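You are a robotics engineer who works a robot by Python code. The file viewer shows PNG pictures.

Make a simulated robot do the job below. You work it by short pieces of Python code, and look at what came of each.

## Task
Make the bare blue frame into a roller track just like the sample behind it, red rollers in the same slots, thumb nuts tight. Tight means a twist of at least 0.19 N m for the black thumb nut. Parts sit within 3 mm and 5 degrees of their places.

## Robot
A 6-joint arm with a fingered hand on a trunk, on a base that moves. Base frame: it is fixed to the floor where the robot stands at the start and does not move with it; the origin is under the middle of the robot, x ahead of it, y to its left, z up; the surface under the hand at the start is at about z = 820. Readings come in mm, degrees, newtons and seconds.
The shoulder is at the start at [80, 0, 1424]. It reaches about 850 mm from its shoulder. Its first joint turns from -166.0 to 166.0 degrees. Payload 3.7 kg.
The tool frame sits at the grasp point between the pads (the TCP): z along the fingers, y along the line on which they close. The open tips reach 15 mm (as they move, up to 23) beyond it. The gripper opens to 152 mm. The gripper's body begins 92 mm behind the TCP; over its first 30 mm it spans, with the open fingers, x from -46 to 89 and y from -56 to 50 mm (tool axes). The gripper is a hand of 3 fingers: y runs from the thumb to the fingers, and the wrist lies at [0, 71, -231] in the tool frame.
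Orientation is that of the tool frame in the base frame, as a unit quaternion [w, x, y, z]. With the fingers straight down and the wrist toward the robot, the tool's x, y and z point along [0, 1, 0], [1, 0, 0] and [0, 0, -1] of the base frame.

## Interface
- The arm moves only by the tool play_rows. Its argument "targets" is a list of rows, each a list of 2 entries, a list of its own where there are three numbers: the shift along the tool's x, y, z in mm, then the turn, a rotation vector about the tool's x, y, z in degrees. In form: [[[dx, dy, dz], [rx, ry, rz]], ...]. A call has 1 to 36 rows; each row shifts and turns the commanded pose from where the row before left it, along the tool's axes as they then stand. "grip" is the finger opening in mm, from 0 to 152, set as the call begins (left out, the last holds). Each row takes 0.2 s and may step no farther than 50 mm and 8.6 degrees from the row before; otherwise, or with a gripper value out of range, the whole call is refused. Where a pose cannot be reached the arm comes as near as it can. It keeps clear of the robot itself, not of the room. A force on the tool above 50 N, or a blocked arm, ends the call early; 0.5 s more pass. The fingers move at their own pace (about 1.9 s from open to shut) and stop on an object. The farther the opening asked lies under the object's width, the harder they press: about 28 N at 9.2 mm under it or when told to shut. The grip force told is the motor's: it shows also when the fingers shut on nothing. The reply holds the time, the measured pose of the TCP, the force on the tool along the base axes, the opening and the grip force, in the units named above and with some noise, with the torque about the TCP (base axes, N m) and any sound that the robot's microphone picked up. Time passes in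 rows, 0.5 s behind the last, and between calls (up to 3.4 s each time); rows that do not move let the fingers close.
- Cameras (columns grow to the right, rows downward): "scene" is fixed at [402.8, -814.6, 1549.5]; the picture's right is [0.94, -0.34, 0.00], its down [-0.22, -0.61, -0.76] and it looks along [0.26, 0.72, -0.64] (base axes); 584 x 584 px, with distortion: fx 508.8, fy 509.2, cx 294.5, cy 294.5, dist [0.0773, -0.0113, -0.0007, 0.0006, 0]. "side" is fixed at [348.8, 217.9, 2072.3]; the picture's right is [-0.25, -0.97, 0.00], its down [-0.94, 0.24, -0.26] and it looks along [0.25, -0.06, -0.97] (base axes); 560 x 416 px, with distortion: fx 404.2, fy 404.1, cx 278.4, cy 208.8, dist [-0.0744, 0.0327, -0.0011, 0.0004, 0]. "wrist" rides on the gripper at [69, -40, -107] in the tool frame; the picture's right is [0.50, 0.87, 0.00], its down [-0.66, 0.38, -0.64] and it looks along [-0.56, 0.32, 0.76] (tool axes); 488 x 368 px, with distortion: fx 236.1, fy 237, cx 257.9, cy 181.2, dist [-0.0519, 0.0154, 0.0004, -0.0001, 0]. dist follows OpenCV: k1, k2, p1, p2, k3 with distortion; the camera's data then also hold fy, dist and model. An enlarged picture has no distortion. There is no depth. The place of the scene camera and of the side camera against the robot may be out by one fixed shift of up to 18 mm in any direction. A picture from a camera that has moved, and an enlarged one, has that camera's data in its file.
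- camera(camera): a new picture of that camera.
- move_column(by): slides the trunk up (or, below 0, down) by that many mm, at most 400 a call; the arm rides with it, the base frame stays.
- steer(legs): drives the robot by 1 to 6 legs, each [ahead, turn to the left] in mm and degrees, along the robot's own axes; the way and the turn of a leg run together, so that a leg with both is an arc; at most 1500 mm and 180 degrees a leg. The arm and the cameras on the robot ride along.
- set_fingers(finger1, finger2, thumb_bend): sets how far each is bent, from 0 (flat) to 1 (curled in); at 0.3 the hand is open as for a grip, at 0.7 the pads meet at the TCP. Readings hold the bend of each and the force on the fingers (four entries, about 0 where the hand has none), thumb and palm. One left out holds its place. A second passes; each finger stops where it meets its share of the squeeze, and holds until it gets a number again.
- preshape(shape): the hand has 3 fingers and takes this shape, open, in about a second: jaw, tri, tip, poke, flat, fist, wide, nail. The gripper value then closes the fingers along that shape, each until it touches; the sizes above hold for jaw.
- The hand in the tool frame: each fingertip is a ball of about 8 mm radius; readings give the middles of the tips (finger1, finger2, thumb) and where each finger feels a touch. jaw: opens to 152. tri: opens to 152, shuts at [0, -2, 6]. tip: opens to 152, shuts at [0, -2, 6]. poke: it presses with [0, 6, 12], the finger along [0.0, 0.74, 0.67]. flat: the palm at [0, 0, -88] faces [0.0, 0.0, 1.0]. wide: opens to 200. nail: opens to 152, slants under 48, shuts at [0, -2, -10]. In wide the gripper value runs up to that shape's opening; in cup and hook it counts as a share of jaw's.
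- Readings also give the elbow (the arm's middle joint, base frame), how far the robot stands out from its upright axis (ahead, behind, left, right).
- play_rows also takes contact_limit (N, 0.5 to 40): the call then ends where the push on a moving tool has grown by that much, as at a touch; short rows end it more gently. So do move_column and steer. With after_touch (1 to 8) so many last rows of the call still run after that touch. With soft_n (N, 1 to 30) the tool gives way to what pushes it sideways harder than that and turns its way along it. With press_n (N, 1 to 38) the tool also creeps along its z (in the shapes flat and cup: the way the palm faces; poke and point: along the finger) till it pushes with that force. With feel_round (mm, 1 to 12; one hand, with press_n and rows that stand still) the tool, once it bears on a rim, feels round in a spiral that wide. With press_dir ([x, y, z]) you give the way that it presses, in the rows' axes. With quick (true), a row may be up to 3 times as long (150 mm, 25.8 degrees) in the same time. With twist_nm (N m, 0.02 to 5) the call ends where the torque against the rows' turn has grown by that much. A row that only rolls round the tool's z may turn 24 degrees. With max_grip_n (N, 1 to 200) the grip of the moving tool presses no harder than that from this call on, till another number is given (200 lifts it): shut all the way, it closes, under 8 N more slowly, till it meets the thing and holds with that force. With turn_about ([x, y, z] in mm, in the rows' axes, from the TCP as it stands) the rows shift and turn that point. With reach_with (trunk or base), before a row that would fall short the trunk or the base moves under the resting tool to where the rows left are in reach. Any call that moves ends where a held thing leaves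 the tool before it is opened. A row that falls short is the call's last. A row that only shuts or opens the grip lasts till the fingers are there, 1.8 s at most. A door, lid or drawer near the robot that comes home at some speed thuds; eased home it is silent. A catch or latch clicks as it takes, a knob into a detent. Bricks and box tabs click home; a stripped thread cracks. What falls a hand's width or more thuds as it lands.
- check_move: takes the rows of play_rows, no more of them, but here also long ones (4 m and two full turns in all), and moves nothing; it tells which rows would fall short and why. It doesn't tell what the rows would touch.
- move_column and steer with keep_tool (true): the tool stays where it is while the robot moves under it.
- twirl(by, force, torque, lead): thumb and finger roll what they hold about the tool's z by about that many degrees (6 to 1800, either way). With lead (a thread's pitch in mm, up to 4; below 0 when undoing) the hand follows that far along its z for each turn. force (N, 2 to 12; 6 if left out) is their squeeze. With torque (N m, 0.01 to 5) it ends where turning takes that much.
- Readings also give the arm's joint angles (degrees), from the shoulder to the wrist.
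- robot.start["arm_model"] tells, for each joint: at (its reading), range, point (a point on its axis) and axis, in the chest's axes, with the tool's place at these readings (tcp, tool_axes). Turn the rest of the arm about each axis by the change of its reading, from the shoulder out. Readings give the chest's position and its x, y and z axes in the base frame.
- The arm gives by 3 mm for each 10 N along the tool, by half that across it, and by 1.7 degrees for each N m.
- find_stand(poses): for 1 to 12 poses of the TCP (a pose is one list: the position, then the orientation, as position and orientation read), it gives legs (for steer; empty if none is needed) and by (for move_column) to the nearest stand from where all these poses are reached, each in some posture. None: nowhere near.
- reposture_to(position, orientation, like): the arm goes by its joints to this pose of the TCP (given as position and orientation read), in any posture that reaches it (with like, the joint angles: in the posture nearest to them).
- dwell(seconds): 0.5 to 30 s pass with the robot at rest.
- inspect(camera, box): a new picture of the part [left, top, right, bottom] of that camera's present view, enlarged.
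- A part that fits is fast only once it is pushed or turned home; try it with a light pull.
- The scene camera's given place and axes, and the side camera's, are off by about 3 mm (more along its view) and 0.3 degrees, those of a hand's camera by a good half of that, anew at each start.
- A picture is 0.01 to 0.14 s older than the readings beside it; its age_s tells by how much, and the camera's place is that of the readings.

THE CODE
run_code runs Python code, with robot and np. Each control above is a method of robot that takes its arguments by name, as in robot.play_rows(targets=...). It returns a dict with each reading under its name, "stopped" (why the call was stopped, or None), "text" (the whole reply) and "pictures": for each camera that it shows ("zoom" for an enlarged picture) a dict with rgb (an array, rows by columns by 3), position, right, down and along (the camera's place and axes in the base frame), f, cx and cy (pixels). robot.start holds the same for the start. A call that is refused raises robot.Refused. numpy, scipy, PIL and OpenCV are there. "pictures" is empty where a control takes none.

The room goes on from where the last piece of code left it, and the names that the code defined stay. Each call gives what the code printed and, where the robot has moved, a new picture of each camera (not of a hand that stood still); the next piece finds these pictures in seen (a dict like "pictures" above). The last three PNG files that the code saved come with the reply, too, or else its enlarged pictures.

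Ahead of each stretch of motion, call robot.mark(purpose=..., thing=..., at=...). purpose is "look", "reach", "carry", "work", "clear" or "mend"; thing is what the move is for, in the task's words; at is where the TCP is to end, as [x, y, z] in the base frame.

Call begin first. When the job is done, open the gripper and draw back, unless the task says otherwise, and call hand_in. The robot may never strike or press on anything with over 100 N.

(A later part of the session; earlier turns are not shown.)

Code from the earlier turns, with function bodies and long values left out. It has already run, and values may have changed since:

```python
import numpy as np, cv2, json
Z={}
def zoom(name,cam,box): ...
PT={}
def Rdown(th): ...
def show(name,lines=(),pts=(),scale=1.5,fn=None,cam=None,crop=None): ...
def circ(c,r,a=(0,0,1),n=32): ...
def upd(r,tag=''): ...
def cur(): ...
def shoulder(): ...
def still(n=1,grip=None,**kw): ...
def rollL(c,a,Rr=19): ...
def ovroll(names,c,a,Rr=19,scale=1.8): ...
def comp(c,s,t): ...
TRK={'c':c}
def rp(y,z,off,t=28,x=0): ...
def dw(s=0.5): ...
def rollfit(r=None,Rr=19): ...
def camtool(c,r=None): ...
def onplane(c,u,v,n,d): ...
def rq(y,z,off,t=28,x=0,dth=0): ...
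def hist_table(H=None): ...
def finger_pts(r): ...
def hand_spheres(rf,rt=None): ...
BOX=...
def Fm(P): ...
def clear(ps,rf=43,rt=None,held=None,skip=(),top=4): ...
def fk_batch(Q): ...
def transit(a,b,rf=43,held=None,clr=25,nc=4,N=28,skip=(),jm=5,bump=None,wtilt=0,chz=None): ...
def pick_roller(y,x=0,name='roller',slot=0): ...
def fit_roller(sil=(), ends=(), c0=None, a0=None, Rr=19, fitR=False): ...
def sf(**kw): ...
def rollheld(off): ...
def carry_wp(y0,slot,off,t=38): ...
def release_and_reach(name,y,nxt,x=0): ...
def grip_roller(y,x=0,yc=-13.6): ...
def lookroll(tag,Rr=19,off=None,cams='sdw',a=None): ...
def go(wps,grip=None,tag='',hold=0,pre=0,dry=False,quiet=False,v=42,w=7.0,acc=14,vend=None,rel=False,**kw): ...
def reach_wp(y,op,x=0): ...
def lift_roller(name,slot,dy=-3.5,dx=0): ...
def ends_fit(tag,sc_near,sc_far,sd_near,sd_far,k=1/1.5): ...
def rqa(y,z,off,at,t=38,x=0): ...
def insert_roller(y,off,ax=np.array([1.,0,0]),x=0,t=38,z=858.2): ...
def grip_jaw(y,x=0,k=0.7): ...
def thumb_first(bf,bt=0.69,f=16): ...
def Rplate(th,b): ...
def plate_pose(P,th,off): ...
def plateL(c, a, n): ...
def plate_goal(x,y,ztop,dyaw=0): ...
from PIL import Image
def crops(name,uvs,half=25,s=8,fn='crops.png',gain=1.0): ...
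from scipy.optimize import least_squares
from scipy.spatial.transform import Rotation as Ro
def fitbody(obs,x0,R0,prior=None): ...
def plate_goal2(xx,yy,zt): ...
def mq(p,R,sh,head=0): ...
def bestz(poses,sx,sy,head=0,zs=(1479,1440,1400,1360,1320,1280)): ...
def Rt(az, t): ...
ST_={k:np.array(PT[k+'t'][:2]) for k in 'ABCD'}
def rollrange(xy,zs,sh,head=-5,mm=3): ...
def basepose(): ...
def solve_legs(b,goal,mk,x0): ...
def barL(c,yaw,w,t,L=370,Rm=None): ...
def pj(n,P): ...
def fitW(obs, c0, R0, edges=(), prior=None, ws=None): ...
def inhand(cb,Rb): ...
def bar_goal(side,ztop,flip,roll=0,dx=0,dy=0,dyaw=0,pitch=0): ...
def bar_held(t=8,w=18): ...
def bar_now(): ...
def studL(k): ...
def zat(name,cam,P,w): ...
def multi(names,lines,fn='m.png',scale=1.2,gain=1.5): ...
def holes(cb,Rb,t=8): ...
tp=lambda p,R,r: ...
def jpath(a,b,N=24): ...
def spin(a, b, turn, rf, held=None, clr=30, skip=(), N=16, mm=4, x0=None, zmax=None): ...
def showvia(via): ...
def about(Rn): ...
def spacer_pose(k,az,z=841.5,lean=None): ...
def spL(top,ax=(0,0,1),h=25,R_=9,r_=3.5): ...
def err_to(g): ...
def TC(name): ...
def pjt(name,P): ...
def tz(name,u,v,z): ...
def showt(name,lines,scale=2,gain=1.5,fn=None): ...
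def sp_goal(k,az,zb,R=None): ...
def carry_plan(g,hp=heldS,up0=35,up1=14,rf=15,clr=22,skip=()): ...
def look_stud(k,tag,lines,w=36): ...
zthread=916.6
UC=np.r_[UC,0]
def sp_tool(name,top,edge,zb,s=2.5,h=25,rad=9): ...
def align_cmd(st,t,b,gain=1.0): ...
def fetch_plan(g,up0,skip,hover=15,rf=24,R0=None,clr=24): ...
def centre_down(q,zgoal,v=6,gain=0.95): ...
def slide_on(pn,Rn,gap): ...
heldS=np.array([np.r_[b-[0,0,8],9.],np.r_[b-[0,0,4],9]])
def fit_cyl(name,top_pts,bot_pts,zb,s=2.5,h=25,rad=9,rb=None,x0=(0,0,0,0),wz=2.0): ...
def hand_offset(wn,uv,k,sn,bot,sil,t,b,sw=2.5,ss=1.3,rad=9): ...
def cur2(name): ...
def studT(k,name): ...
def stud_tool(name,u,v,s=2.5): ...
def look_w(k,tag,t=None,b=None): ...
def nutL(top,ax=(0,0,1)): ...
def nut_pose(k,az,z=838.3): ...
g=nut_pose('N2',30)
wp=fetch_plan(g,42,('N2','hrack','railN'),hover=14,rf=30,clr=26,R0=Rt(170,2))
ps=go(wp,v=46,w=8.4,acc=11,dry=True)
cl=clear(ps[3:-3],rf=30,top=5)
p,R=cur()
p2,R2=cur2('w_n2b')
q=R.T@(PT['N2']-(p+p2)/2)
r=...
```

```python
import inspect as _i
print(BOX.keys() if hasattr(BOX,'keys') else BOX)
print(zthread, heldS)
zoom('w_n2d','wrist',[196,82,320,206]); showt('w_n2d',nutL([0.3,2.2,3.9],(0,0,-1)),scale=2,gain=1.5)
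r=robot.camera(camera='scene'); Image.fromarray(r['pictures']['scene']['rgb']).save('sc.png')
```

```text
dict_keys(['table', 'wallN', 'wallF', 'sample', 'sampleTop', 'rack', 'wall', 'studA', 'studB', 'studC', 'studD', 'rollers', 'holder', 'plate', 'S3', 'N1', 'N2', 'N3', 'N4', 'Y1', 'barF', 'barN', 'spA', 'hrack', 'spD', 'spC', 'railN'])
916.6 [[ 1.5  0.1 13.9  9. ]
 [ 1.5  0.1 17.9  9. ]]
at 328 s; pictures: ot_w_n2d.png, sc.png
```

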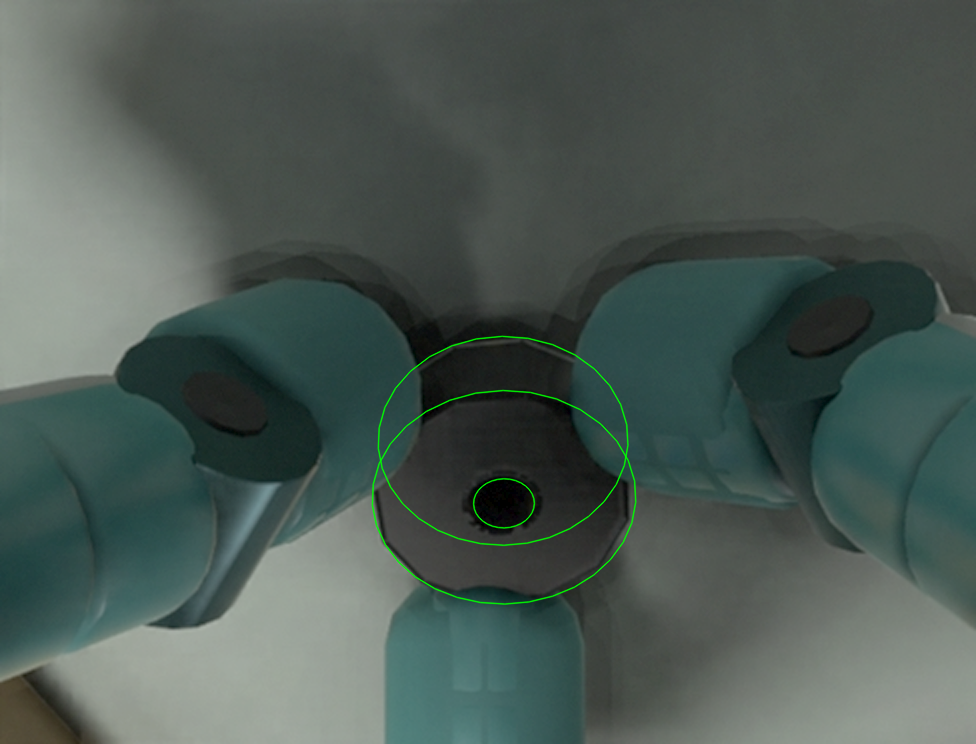

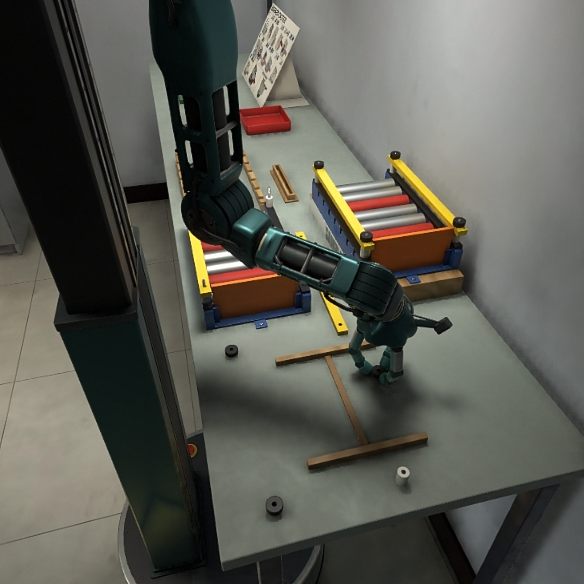

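```python
NO=np.array([0.3,2.2,16.9]); SO=NO.copy()
heldN=np.array([[0.3,2.2,9.0,13.0]])
sh,hd=shoulder()
for az in range(100,200,10):
    g=sp_goal('D',az,931.6); g2=sp_goal('D',az,916.3)
    print(az,[ (round(m,1),np.round(q)) for m,q in (mq(*g,sh,hd),)],round(mq(*g2,sh,hd)[0],1),clear([g2],rf=24,skip=('studD',),top=3))
g=sp_goal('D',145,931.6+19)
wp=carry_plan(g,hp=heldN,up0=30,up1=14,rf=20,clr=28,skip=('N2',))
showvia(wp)
ps=go(wp,dry=True); print(clear(ps,rf=20,held=heldN,skip=('N2',),top=6))
```

```text
100 [(np.float64(3.8), array([-96.,  11.,   0.,  93.,   8., -65., 168.]))] 4.3 [('railN', (3.3, 0, 35)), ('spD', (16.6, 0, 23)), ('barN', (39.5, 0, 35))]
110 [(np.float64(16.0), array([-95.,  12.,   0.,  92.,  16., -67., 156.]))] 17.0 [('railN', (2.7, 0, 35)), ('spD', (16.6, 0, 23)), ('barN', (39.4, 0, 35))]
120 [(np.float64(22.0), array([-93.,  13.,   0.,  91.,  23., -71., 144.]))] 21.9 [('railN', (2.2, 0, 23)), ('spD', (16.9, 0, 23)), ('barN', (39.3, 0, 23))]
130 [(np.float64(22.5), array([-92.,  14.,   0.,  89.,  29., -75., 134.]))] 22.4 [('railN', (2.2, 0, 23)), ('spD', (17.4, 0, 11)), ('barN', (39.2, 0, 23))]
140 [(np.float64(23.2), array([-90.,  16.,   0.,  87.,  33., -80., 124.]))] 23.1 [('railN', (2.2, 0, 23)), ('spD', (16.7, 0, 11)), ('barN', (39.2, 0, 23))]
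150 [(np.float64(24.0), array([-90.,  18.,   0.,  84.,  37., -85., 115.]))] 24.0 [('railN', (2.2, 0, 23)), ('spD', (16.3, 0, 11)), ('barN', (39.2, 0, 23))]
160 [(np.float64(24.2), array([-89.,  20.,   0.,  81.,  39., -91., 106.]))] 25.0 [('railN', (2.2, 0, 23)), ('spD', (16.3, 0, 11)), ('barN', (39.2, 0, 23))]
170 [(np.float64(18.8), array([-89.,  22.,   0.,  78.,  40., -96.,  97.]))] 21.3 [('railN', (2.2, 0, 23)), ('spD', (16.7, 0, 11)), ('barN', (39.2, 0, 23))]
180 [(np.float64(13.5), array([ -89.,   24.,    0.,   74.,   40., -102.,   89.]))] 16.1 [('railN', (2.3, 0, 11)), ('spD', (16.9, 0, 23)), ('barN', (39.2, 0, 11))]
190 [(np.float64(8.5), array([ -89.,   26.,    0.,   70.,   40., -107.,   80.]))] 11.2 [('railN', (2.4, 0, 11)), ('spD', (16.6, 0, 23)), ('barN', (39.2, 0, 11))]
[ 750. -282.  868.] 30 [ 0.  0. -1.] 18.4 [ 40.  -9.   0.  99.  39. -82. 100.]
[ 740. -242.  888.] 39 [-0.03  0.   -1.  ] 14.6 [ 34. -12.   0. 107.  39. -89. 101.]
[ 734. -205.  912.] 48 [-0.05  0.01 -1.  ] 10.4 [ 27. -14.   0. 114.  39. -95. 103.]
[ 730. -167.  936.] 57 [-0.07  0.01 -1.  ] 7.9 [  18.  -15.    0.  120.   39. -100.  107.]
[ 725. -128.  957.] 66 [-0.09  0.   -1.  ] 6.8 [   8.  -15.    0.  124.   40. -104.  112.]
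[716. -86. 971.] 75 [-0.1  -0.01 -0.99] 6.6 [  -4.  -15.    0.  127.   40. -105.  116.]
[702. -41. 980.] 84 [-0.1  -0.02 -0.99] 7.5 [ -16.  -15.    0.  129.   39. -104.  121.]
[683.   4. 984.] 92 [-0.1  -0.02 -1.  ] 10.3 [ -30.  -14.    0.  129.   39. -101.  125.]
[659.  49. 984.] 100 [-0.09 -0.02 -1.  ] 14.8 [-43. -13.   0. 128.  38. -98. 129.]
[633.  93. 982.] 109 [-0.08 -0.02 -1.  ] 18.5 [-55. -10.   0. 125.  37. -95. 131.]
[608. 137. 981.] 117 [-0.06 -0.02 -1.  ] 18.3 [-66.  -6.   0. 121.  36. -93. 132.]
[582. 182. 980.] 125 [-0.05 -0.02 -1.  ] 18.7 [-75.   0.   0. 114.  35. -91. 131.]
[556. 228. 980.] 133 [-0.03 -0.01 -1.  ] 20.0 [-82.   7.   0. 106.  34. -90. 129.]
[515. 294. 982.] 145 [ 0.  0. -1.] 23.9 [-90.  17.   0.  92.  35. -88. 123.]
[515. 294. 968.] 145 [ 0.  0. -1.] 23.7 [-90.  17.   0.  89.  35. -86. 121.]
n=21 margin 6.2 at row 7 q=[   2.  -15.    0.  126.   40. -104.  114.] maxstep 11
every row is in reach
fingertips at the last pose, as now bent (base frame): [[532.0, 302.0, 962.0], [513.0, 274.0, 962.0], [502.0, 304.0, 962.0]]
[('table', (6.3, 0, 41)), ('studD', (13.5, 20, 41)), ('sampleTop', (27.1, 5, 27)), ('studB', (28.6, 8, 41)), ('railN', (29.0, 20, 41)), ('sample', (31.7, 5, 30))]
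at 328 s; pictures: scene, wrist, side
```

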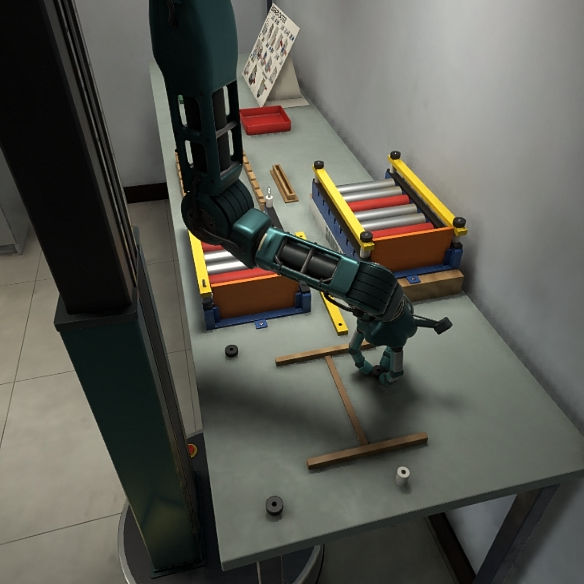

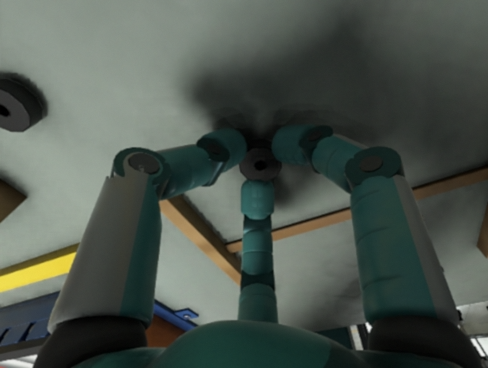

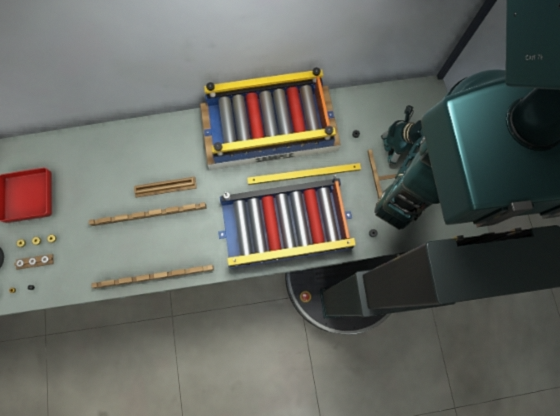

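```python
g=sp_goal('D',150,931.6+19)
wp=carry_plan(g,hp=heldN,up0=30,up1=14,rf=20,clr=28,skip=('N2',))
wp=[(TRK['c'][0]+[0,0,14],TRK['c'][1],5,8)]+wp
robot.mark(purpose='carry',thing='black thumb nut',at=[float(v) for v in sp_goal('D',150,928)[0]])
r=go(wp,hold=2); print(r['touch'])
BOX.pop('N2')
zoom('w_nD1','wrist',[206,92,310,196]); showt('w_nD1',nutL([0.3,2.2,3.9],(0,0,-1))+studT('D','w_nD1'),scale=2,gain=1.5)
```

```text
t 333.3 stop None | p [517.9 294.8 967.9] F() [-99.78 166.6  967.9 ] thumb az 150.00 z [-0.0003, 0.0045, -1.0] | force [-0.1, -0.9, -0.7] M [0.03, 0.0, 0.02] | w 17.2 gf 3.8 [3.0, 5.1, 0.0, 0.1, 4.8, 0.0] tips [[16.3, 9.3, 5.5], [-16.6, 10.6, 6.3], [0.0, -14.2, 6.7]] q [-89.3, 17.9, 0.0, 88.0, 36.6, -88.7, 116.8] chest [442.3, -127.3, 1474.7]
   n 24 stop None err [3.31 0.87 0.4 ] rot err [0.26 0.02 0.  ] | vs cmd [3.31 0.87 0.4 ]
[[10.6, 7.6, 6.2], [-11.3, 6.8, 5.9], [-1.8, -9.5, 7.3]]
at 333 s; pictures: scene, wrist, side, ot_w_nD1.png
```

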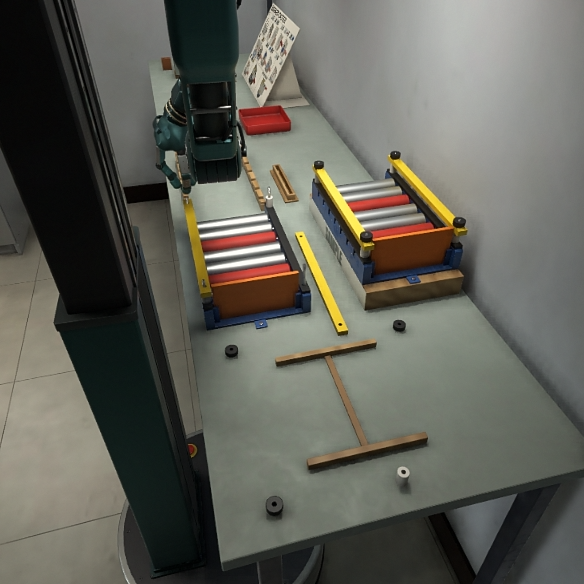

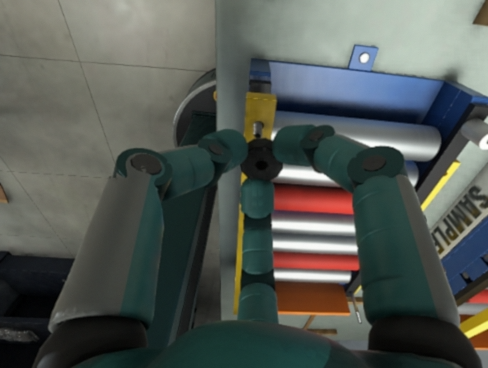

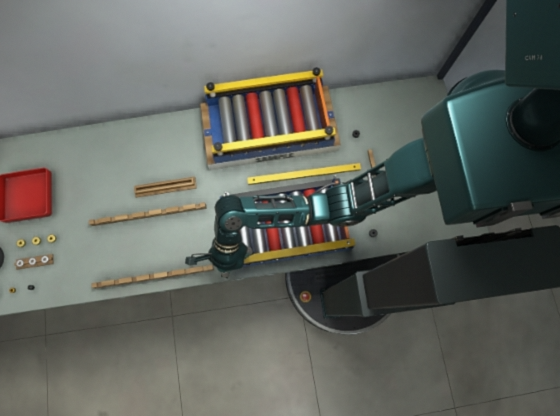

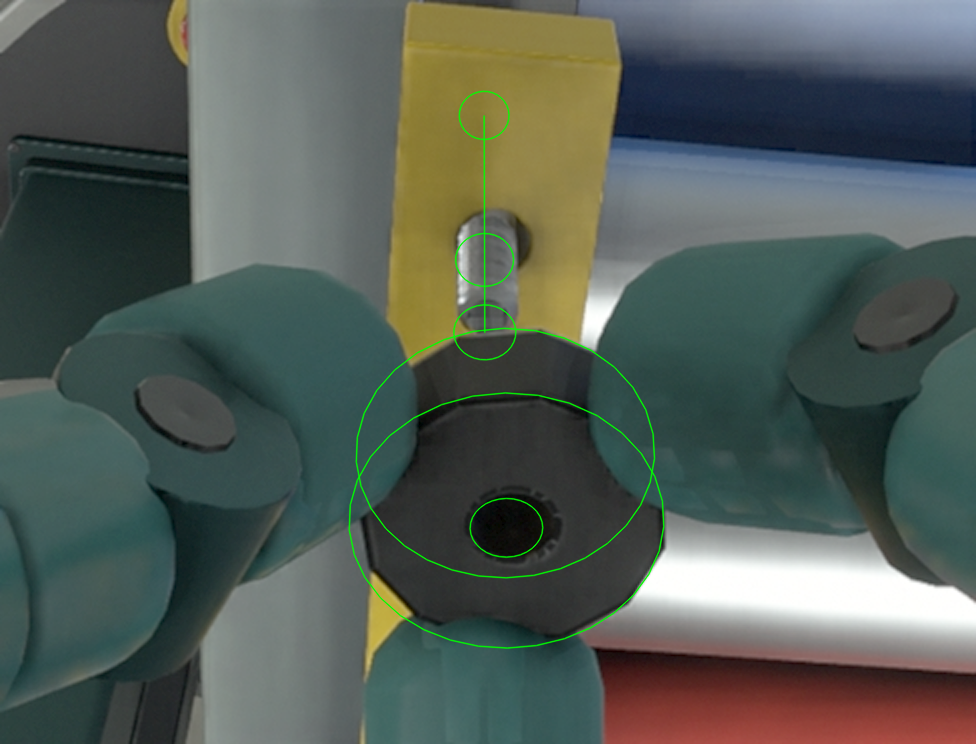

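```python
zoom('w_nD1b','wrist',[222,112,298,188]); showt('w_nD1b',[],scale=2.5,gain=2.0)
print(Z['w_nD1b']['rgb'].shape, UC)
zat('s_nD1','scene',np.r_[ST_['D'],940],40); show('s_nD1',lines=[],scale=1.5)
```

```text
(372, 488, 3) [ 0.87 -0.5   0.  ]
at 333 s; pictures: ot_w_nD1b.png, ov_s_nD1.png
```

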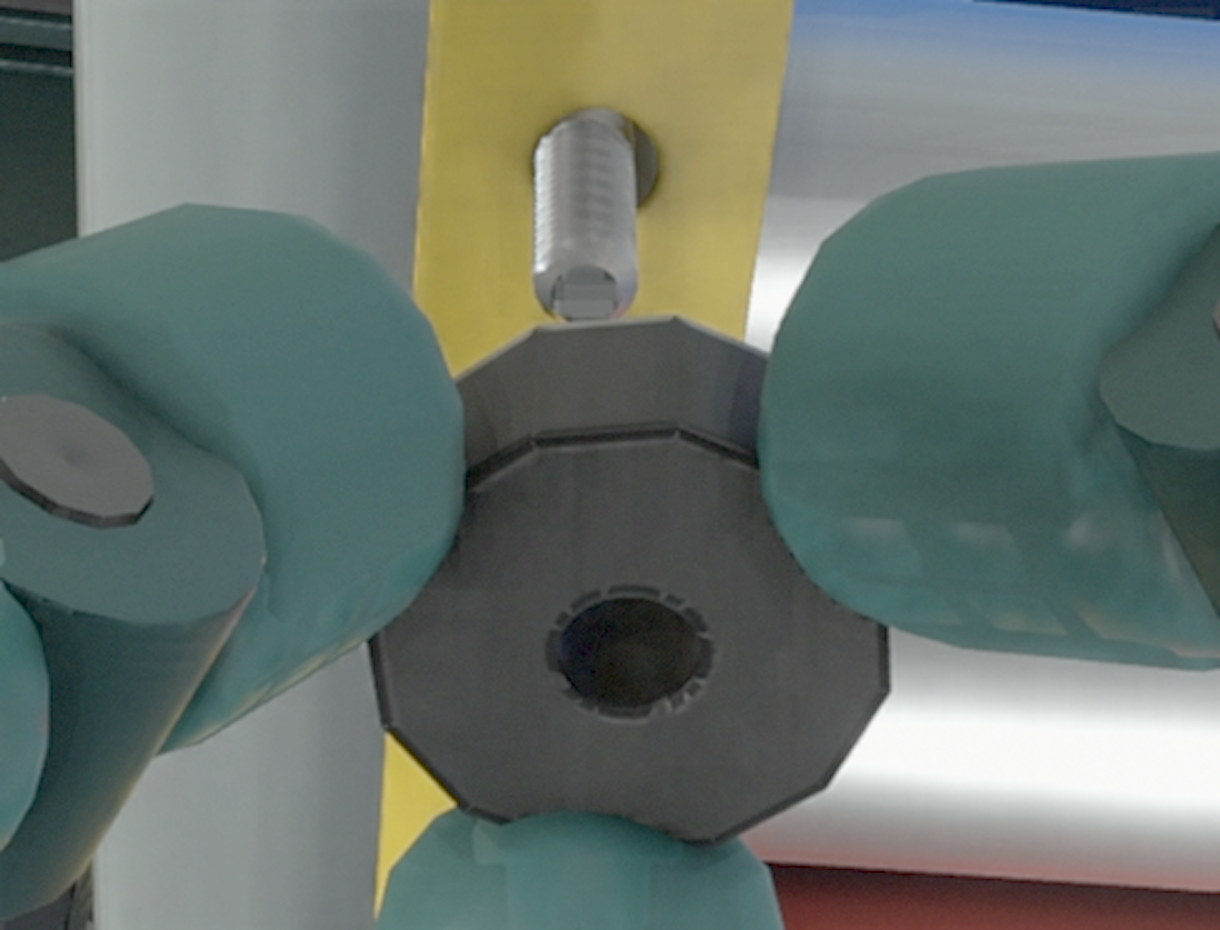

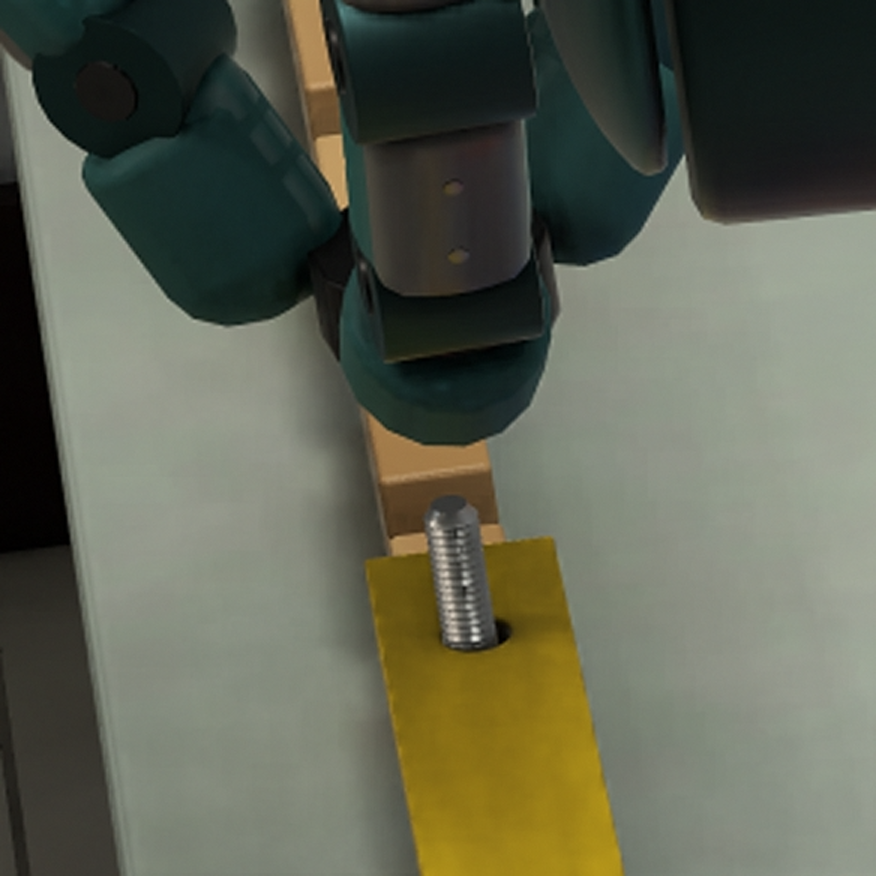

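```python
def nutV(x,rad=13.0,h=10.0):
    c=np.array(x[:3]); Rm=Ro.from_rotvec([x[3],x[4],0]).as_matrix()
    a=x[5]+np.radians(30)*np.arange(12)
    top=c+(np.c_[rad*np.cos(a),rad*np.sin(a),0*a])@Rm.T
    return top,top+h*Rm[:,2],c,Rm[:,2]
def fit_nut(name,tops,bots,hole,s=2.5,x0=None,rad=13.0,h=10.0,wz=0.0):
    f=lambda P:(np.array(P,float).reshape(-1,2)+.5)/s-.5
    T,B,H=f(tops),f(bots),f(hole)
    best=None
    for a0 in np.radians([0,8,15,23]):
        x=np.r_[(0.3,2.2,3.9) if x0 is None else x0,0,0,a0]
        def res(x):
            t,b,c,ax=nutV(x,rad,h); pt=pjt(name,t); pb=pjt(name,b)
            o=[q-pt[np.argmin(np.linalg.norm(pt-q,axis=1))] for q in T]+[q-pb[np.argmin(np.linalg.norm(pb-q,axis=1))] for q in B]+[q-pjt(name,c) for q in H]
            return np.r_[np.ravel(o),wz*(x[2]-3.9)]
        o=least_squares(res,x)
        if best is None or o.cost<best.cost: best=o
    t,b,c,ax=nutV(best.x,rad,h)
    print('top',np.round(c,2),'axis',np.round(np.degrees(ax[:2]),1),'collar bottom',np.round(c+13*ax,2),'rms px',np.round(np.sqrt(2*best.cost/len(best.fun)),2))
    return c,ax,[np.r_[t,t[:1]],np.r_[b,b[:1]],np.array(circ(c,3,ax))]
tops=[(535,437),(678,428),(889,690),(826,788),(712,845),(466,808),(384,728)]; bots=[(535,328),(674,317)]
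for rad,h in [(13,10),(13,9),(12.5,10),(12.5,9)]:
    c,ax,L=fit_nut('w_nD1b',tops,bots,[(630,653)],rad=rad,h=h)
c,ax,L=fit_nut('w_nD1b',tops,bots,[(630,653)],rad=13,h=10,wz=2)
def tip_tool(name,u,v,s=2.5,z=931.6):
    p,R=cur2(name); zt=(R.T@(np.r_[p[:2],z]-p))[2]
    for i in range(4):
        e=tz(name,(u+.5)/s-.5,(v+.5)/s-.5,zt); zt+=(p+R@e)[2]-z
    return e
st=tip_tool('w_nD1b',585,293); print('stud tip in tool',st, cur2('w_nD1b')[0],cur()[0],TRK['c'][0])
showt('w_nD1b',L,scale=2.5,gain=2.0)
```

```text
top [-0.21  3.2   5.44] axis [0.1 0.2] collar bottom [-0.18  3.25 18.44] rms px 0.58
top [0.8  2.56 3.88] axis [ 1.2 -0.3] collar bottom [ 1.07  2.5  16.88] rms px 1.11
top [2.13 1.75 1.66] axis [-0.4  0.5] collar bottom [ 2.05  1.86 14.66] rms px 0.6
top [3.14 1.12 0.09] axis [ 0.8 -0.1] collar bottom [ 3.33  1.09 13.09] rms px 0.86
top [0.18 2.96 4.77] axis [ 0.4 -0. ] collar bottom [ 0.28  2.96 17.77] rms px 0.77
stud tip in tool [ 1.4  -0.17 35.24] [516.32 293.38 966.84] [517.9 294.8 967.9] [514.59 293.93 967.5 ]
at 333 s; pictures: ot_w_nD1b.png
```

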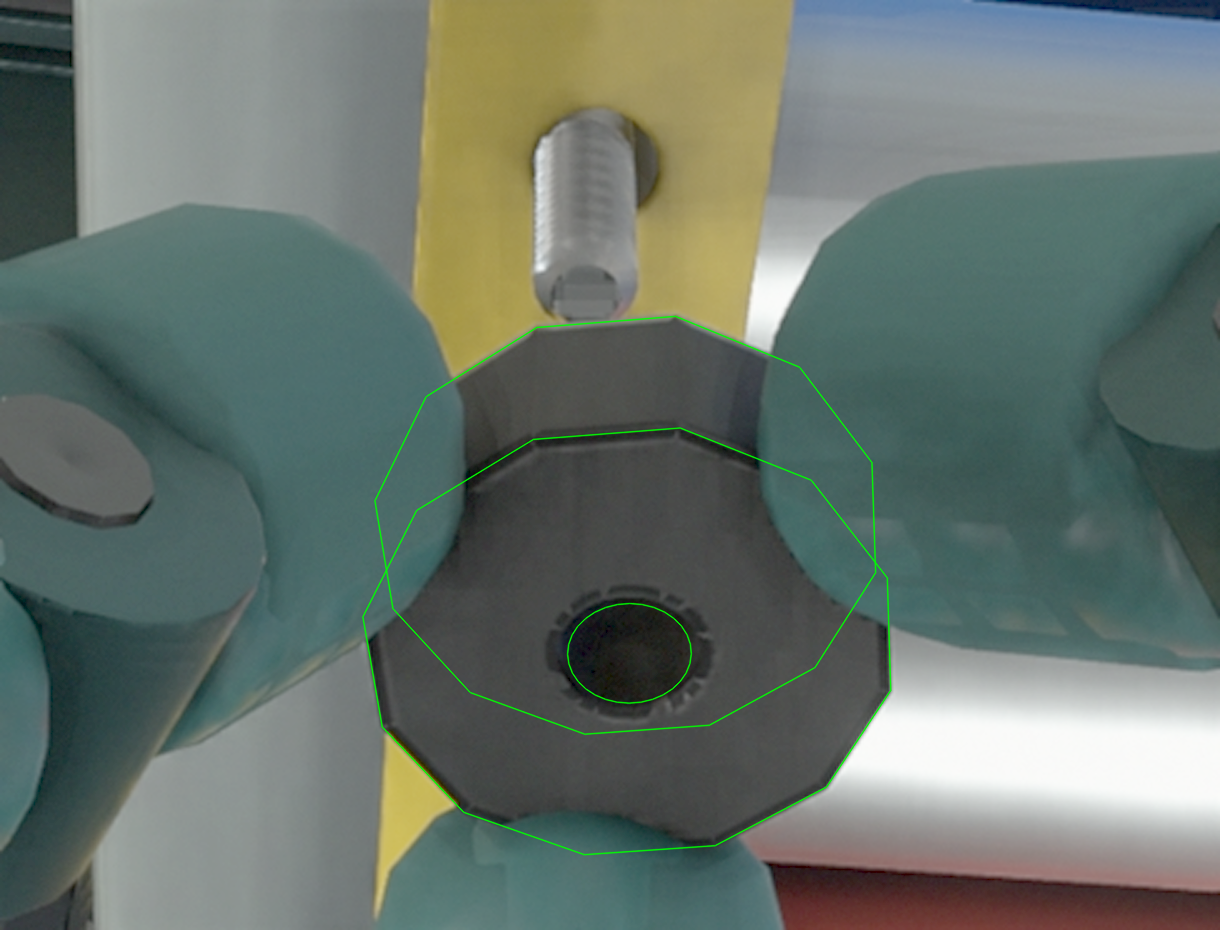

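```python
def avgpose(n=8):
    P=[];Rs=[]
    for i in range(n):
        zoom('_a','wrist',[222,112,298,188]); p,R=cur2('_a'); P.append(p); Rs.append(R)
    Z.pop('_a')
    return np.mean(P,0),Ro.from_matrix(np.array(Rs)).mean().as_matrix(),np.std(P,0)
pa,Ra,sd=avgpose(); print(pa,sd,Ra[:,2],TRK['c'][0])
print('stud by pose',Ra.T@(np.r_[ST_['D'],931.6]-pa))
zoom('w_nD1c','wrist',[222,112,298,188]); showt('w_nD1c',L,scale=1.0,gain=2.0)
```

```text
[516.32 293.38 966.84] [0. 0. 0.] [ 0.  0. -1.] [514.59 293.93 967.5 ]
stud by pose [-0.24  0.45 35.24]
at 333 s; pictures: ot_w_nD1c.png
```

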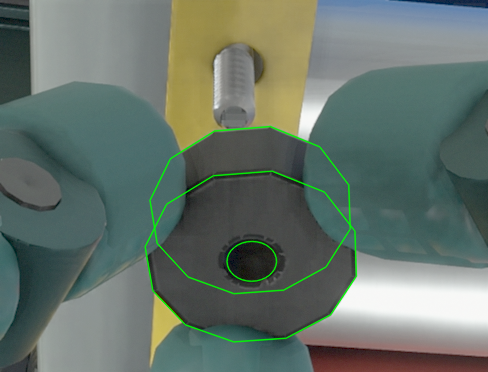

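```python
nt=np.array([-0.22,3.22,5.45]); nb=np.array([-0.2,3.25,18.45]); st=np.array([1.08,0.0,35.8])
pn,Rn,gap=align_cmd(st,nt,nb); print(pn-TRK['c'][0],gap)
r=go([(pn+[0,0,-6],Rn,3),(pn+[0,0,-gap+3],Rn)],v=7,acc=5,hold=1)
zoom('w_nD2','wrist',[222,112,298,188]); showt('w_nD2',L,scale=2.5,gain=2.0)
zat('s_nD2','scene',np.r_[ST_['D'],935],40); show('s_nD2',lines=[],scale=1.5)
```

```text
[-2.13  2.9  -0.  ] 17.33704103460035
t 334.6 stop None | p [510.1 298.2 953.9] F() [-107.86  169.28  953.9 ] thumb az 149.85 z [-0.0022, -0.0082, -1.0] | force [-0.7, 0.2, 0.5] M [0.0, -0.01, -0.01] | w 18.0 gf 5.6 [4.3, 6.0, 0.0, 0.0, 5.4, 0.1] tips [[16.3, 9.3, 5.5], [-16.6, 10.6, 6.3], [-0.8, -15.4, 5.6]] q [-90.1, 18.3, 0.0, 84.1, 36.5, -85.8, 115.7] chest [442.4, -127.5, 1474.7]
   n 4 stop None err [-2.35  1.38  0.74] rot err [-0.2  -0.02 -0.15] | vs cmd [-2.35  1.38  0.74]
at 335 s; pictures: scene, wrist, side, ot_w_nD2.png, ov_s_nD2.png
```

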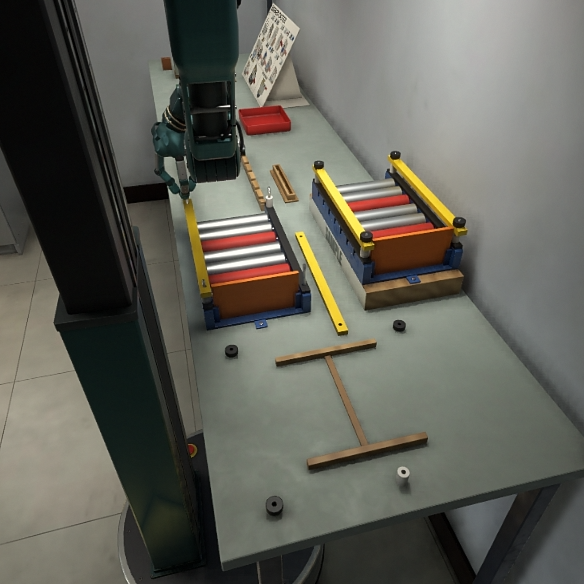

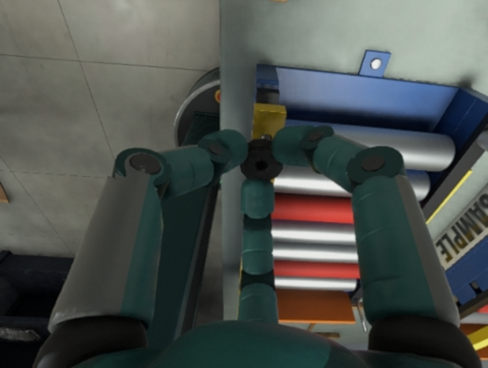

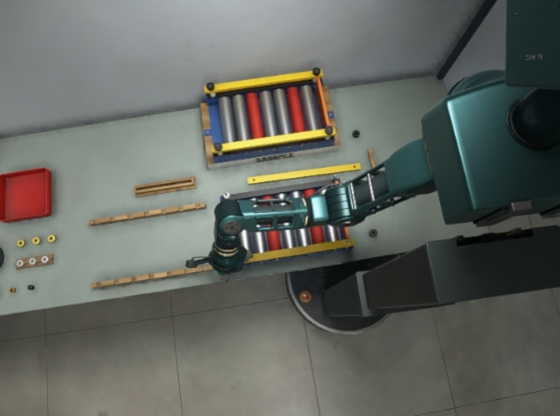

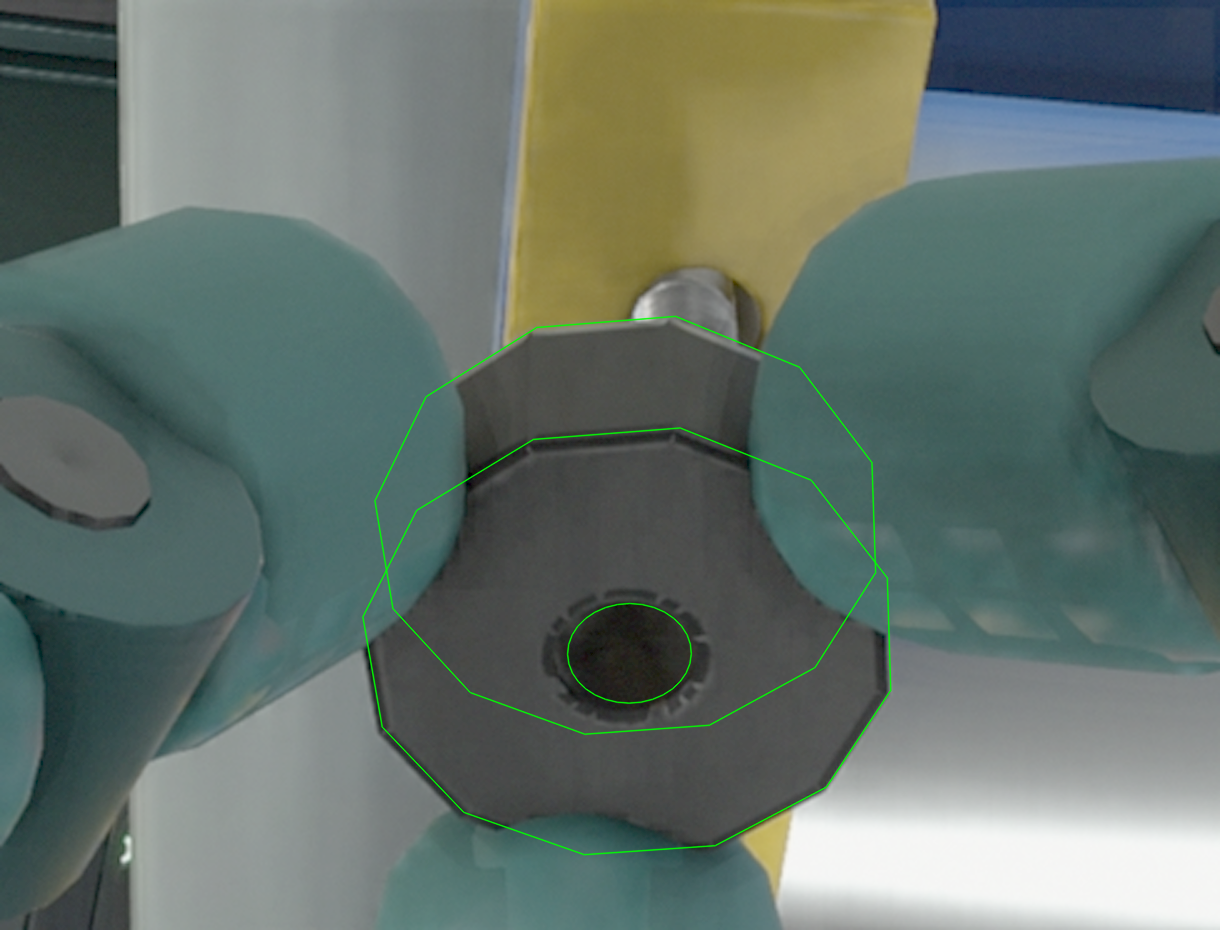

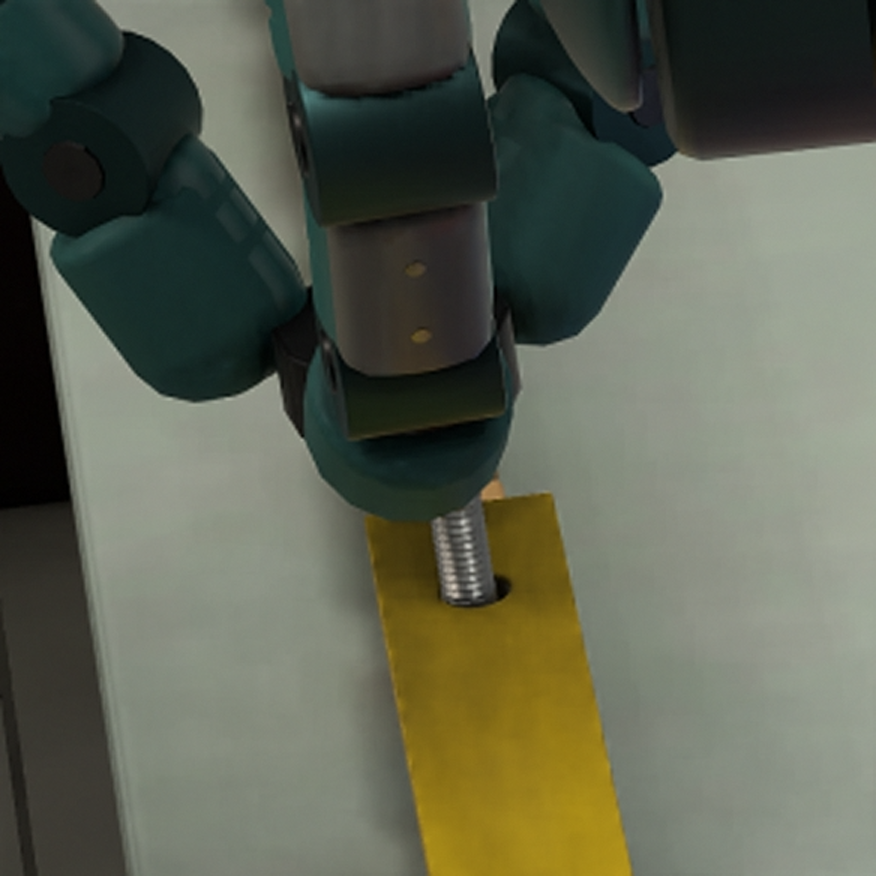

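```python
zoom('w_nD3','wrist',[222,112,298,188]); print(cur2('w_nD2')[0],cur2('w_nD3')[0],TRK['c'][0])
def studTT(st,name):
    p,R=cur2(name); dn=R.T@np.array([0,0,-1.])
    return [np.array(circ(st+dn*h,3,dn)) for h in (1,15.0)]
showt('w_nD3',studTT(np.array([0.8,6.2,21.9]),'w_nD3'),scale=2.5,gain=2.0)
showt('w_nD1b',studTT(np.array([1.08,0,35.8]),'w_nD1b'),scale=2.5,gain=2.0)
```

```text
[509.81 295.38 952.05] [509.81 295.38 952.05] [512.45 296.82 953.16]
at 335 s; pictures: ot_w_nD3.png, ot_w_nD1b.png
```

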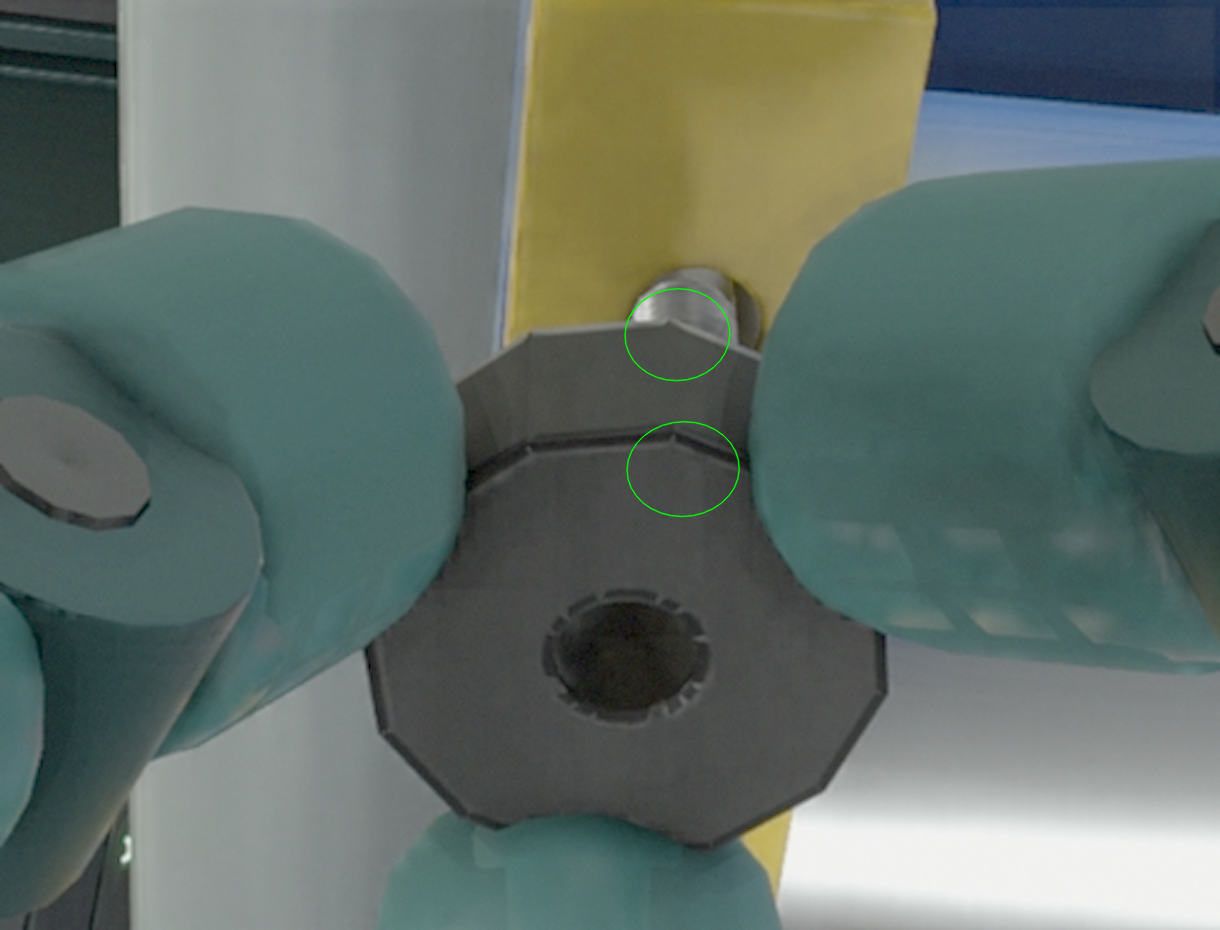

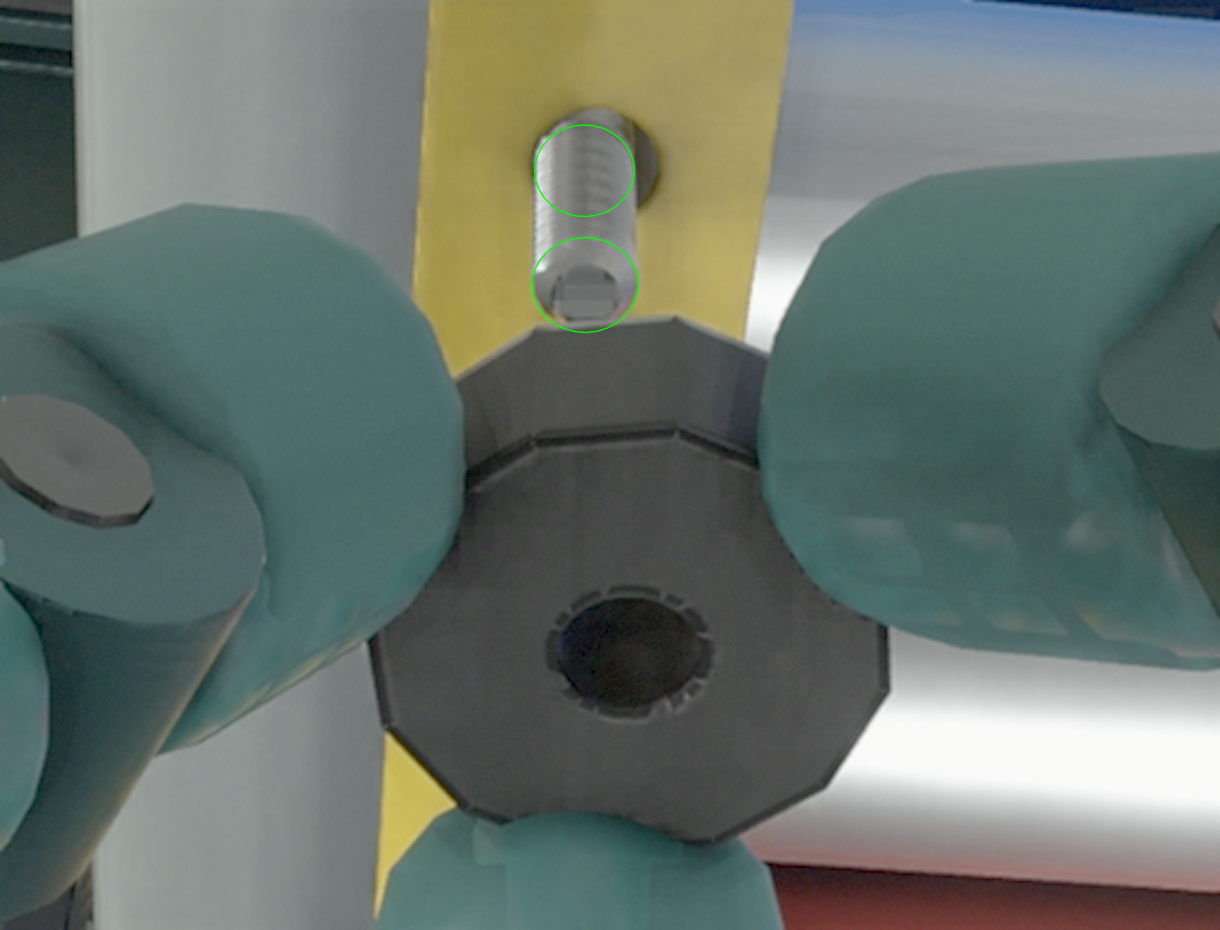

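```python
nt=np.array([-0.5,3.2,5.3]); nb=np.array([-0.5,3.2,18.3]); st=np.array([1.8,6.0,21.4])
pn,Rn,gap=align_cmd(st,nt,nb,gain=0.85); print(pn-TRK['c'][0],gap)
r=go([(pn+[0,0,-0.5],TRK['c'][1])],v=2,acc=3,hold=1)
zoom('w_nD4','wrist',[222,112,298,188]); print(cur2('w_nD4')[0]); showt('w_nD4',studTT(np.array([-0.5,3.2,21.0]),'w_nD4'),scale=2.5,gain=2.0)
zat('s_nD4','scene',np.r_[ST_['D'],935],40); show('s_nD4',lines=[],scale=1.5)
```

```text
[2.99 0.32 0.01] 3.1125479160754175
t 335.7 stop None | p [514.7 298.5 953.4] F() [-103.31  169.99  953.4 ] thumb az 149.85 z [-0.0022, -0.0082, -1.0] | force [0.0, 0.4, -0.2] M [0.02, -0.02, -0.01] | w 18.0 gf 5.2 [4.2, 5.9, 0.0, 0.0, 5.3, 0.0] tips [[16.3, 9.3, 5.5], [-16.6, 10.6, 6.3], [-0.8, -15.4, 5.6]] q [-89.5, 18.5, 0.0, 83.6, 36.7, -85.9, 115.0] chest [442.4, -127.5, 1474.7]
   n 3 stop None err [-0.75  1.35  0.73] rot err [-0.2  -0.02 -0.15] | vs cmd [-0.75  1.35  0.73]
[515.23 296.05 951.09]
at 336 s; pictures: scene, wrist, side, ot_w_nD4.png, ov_s_nD4.png
```

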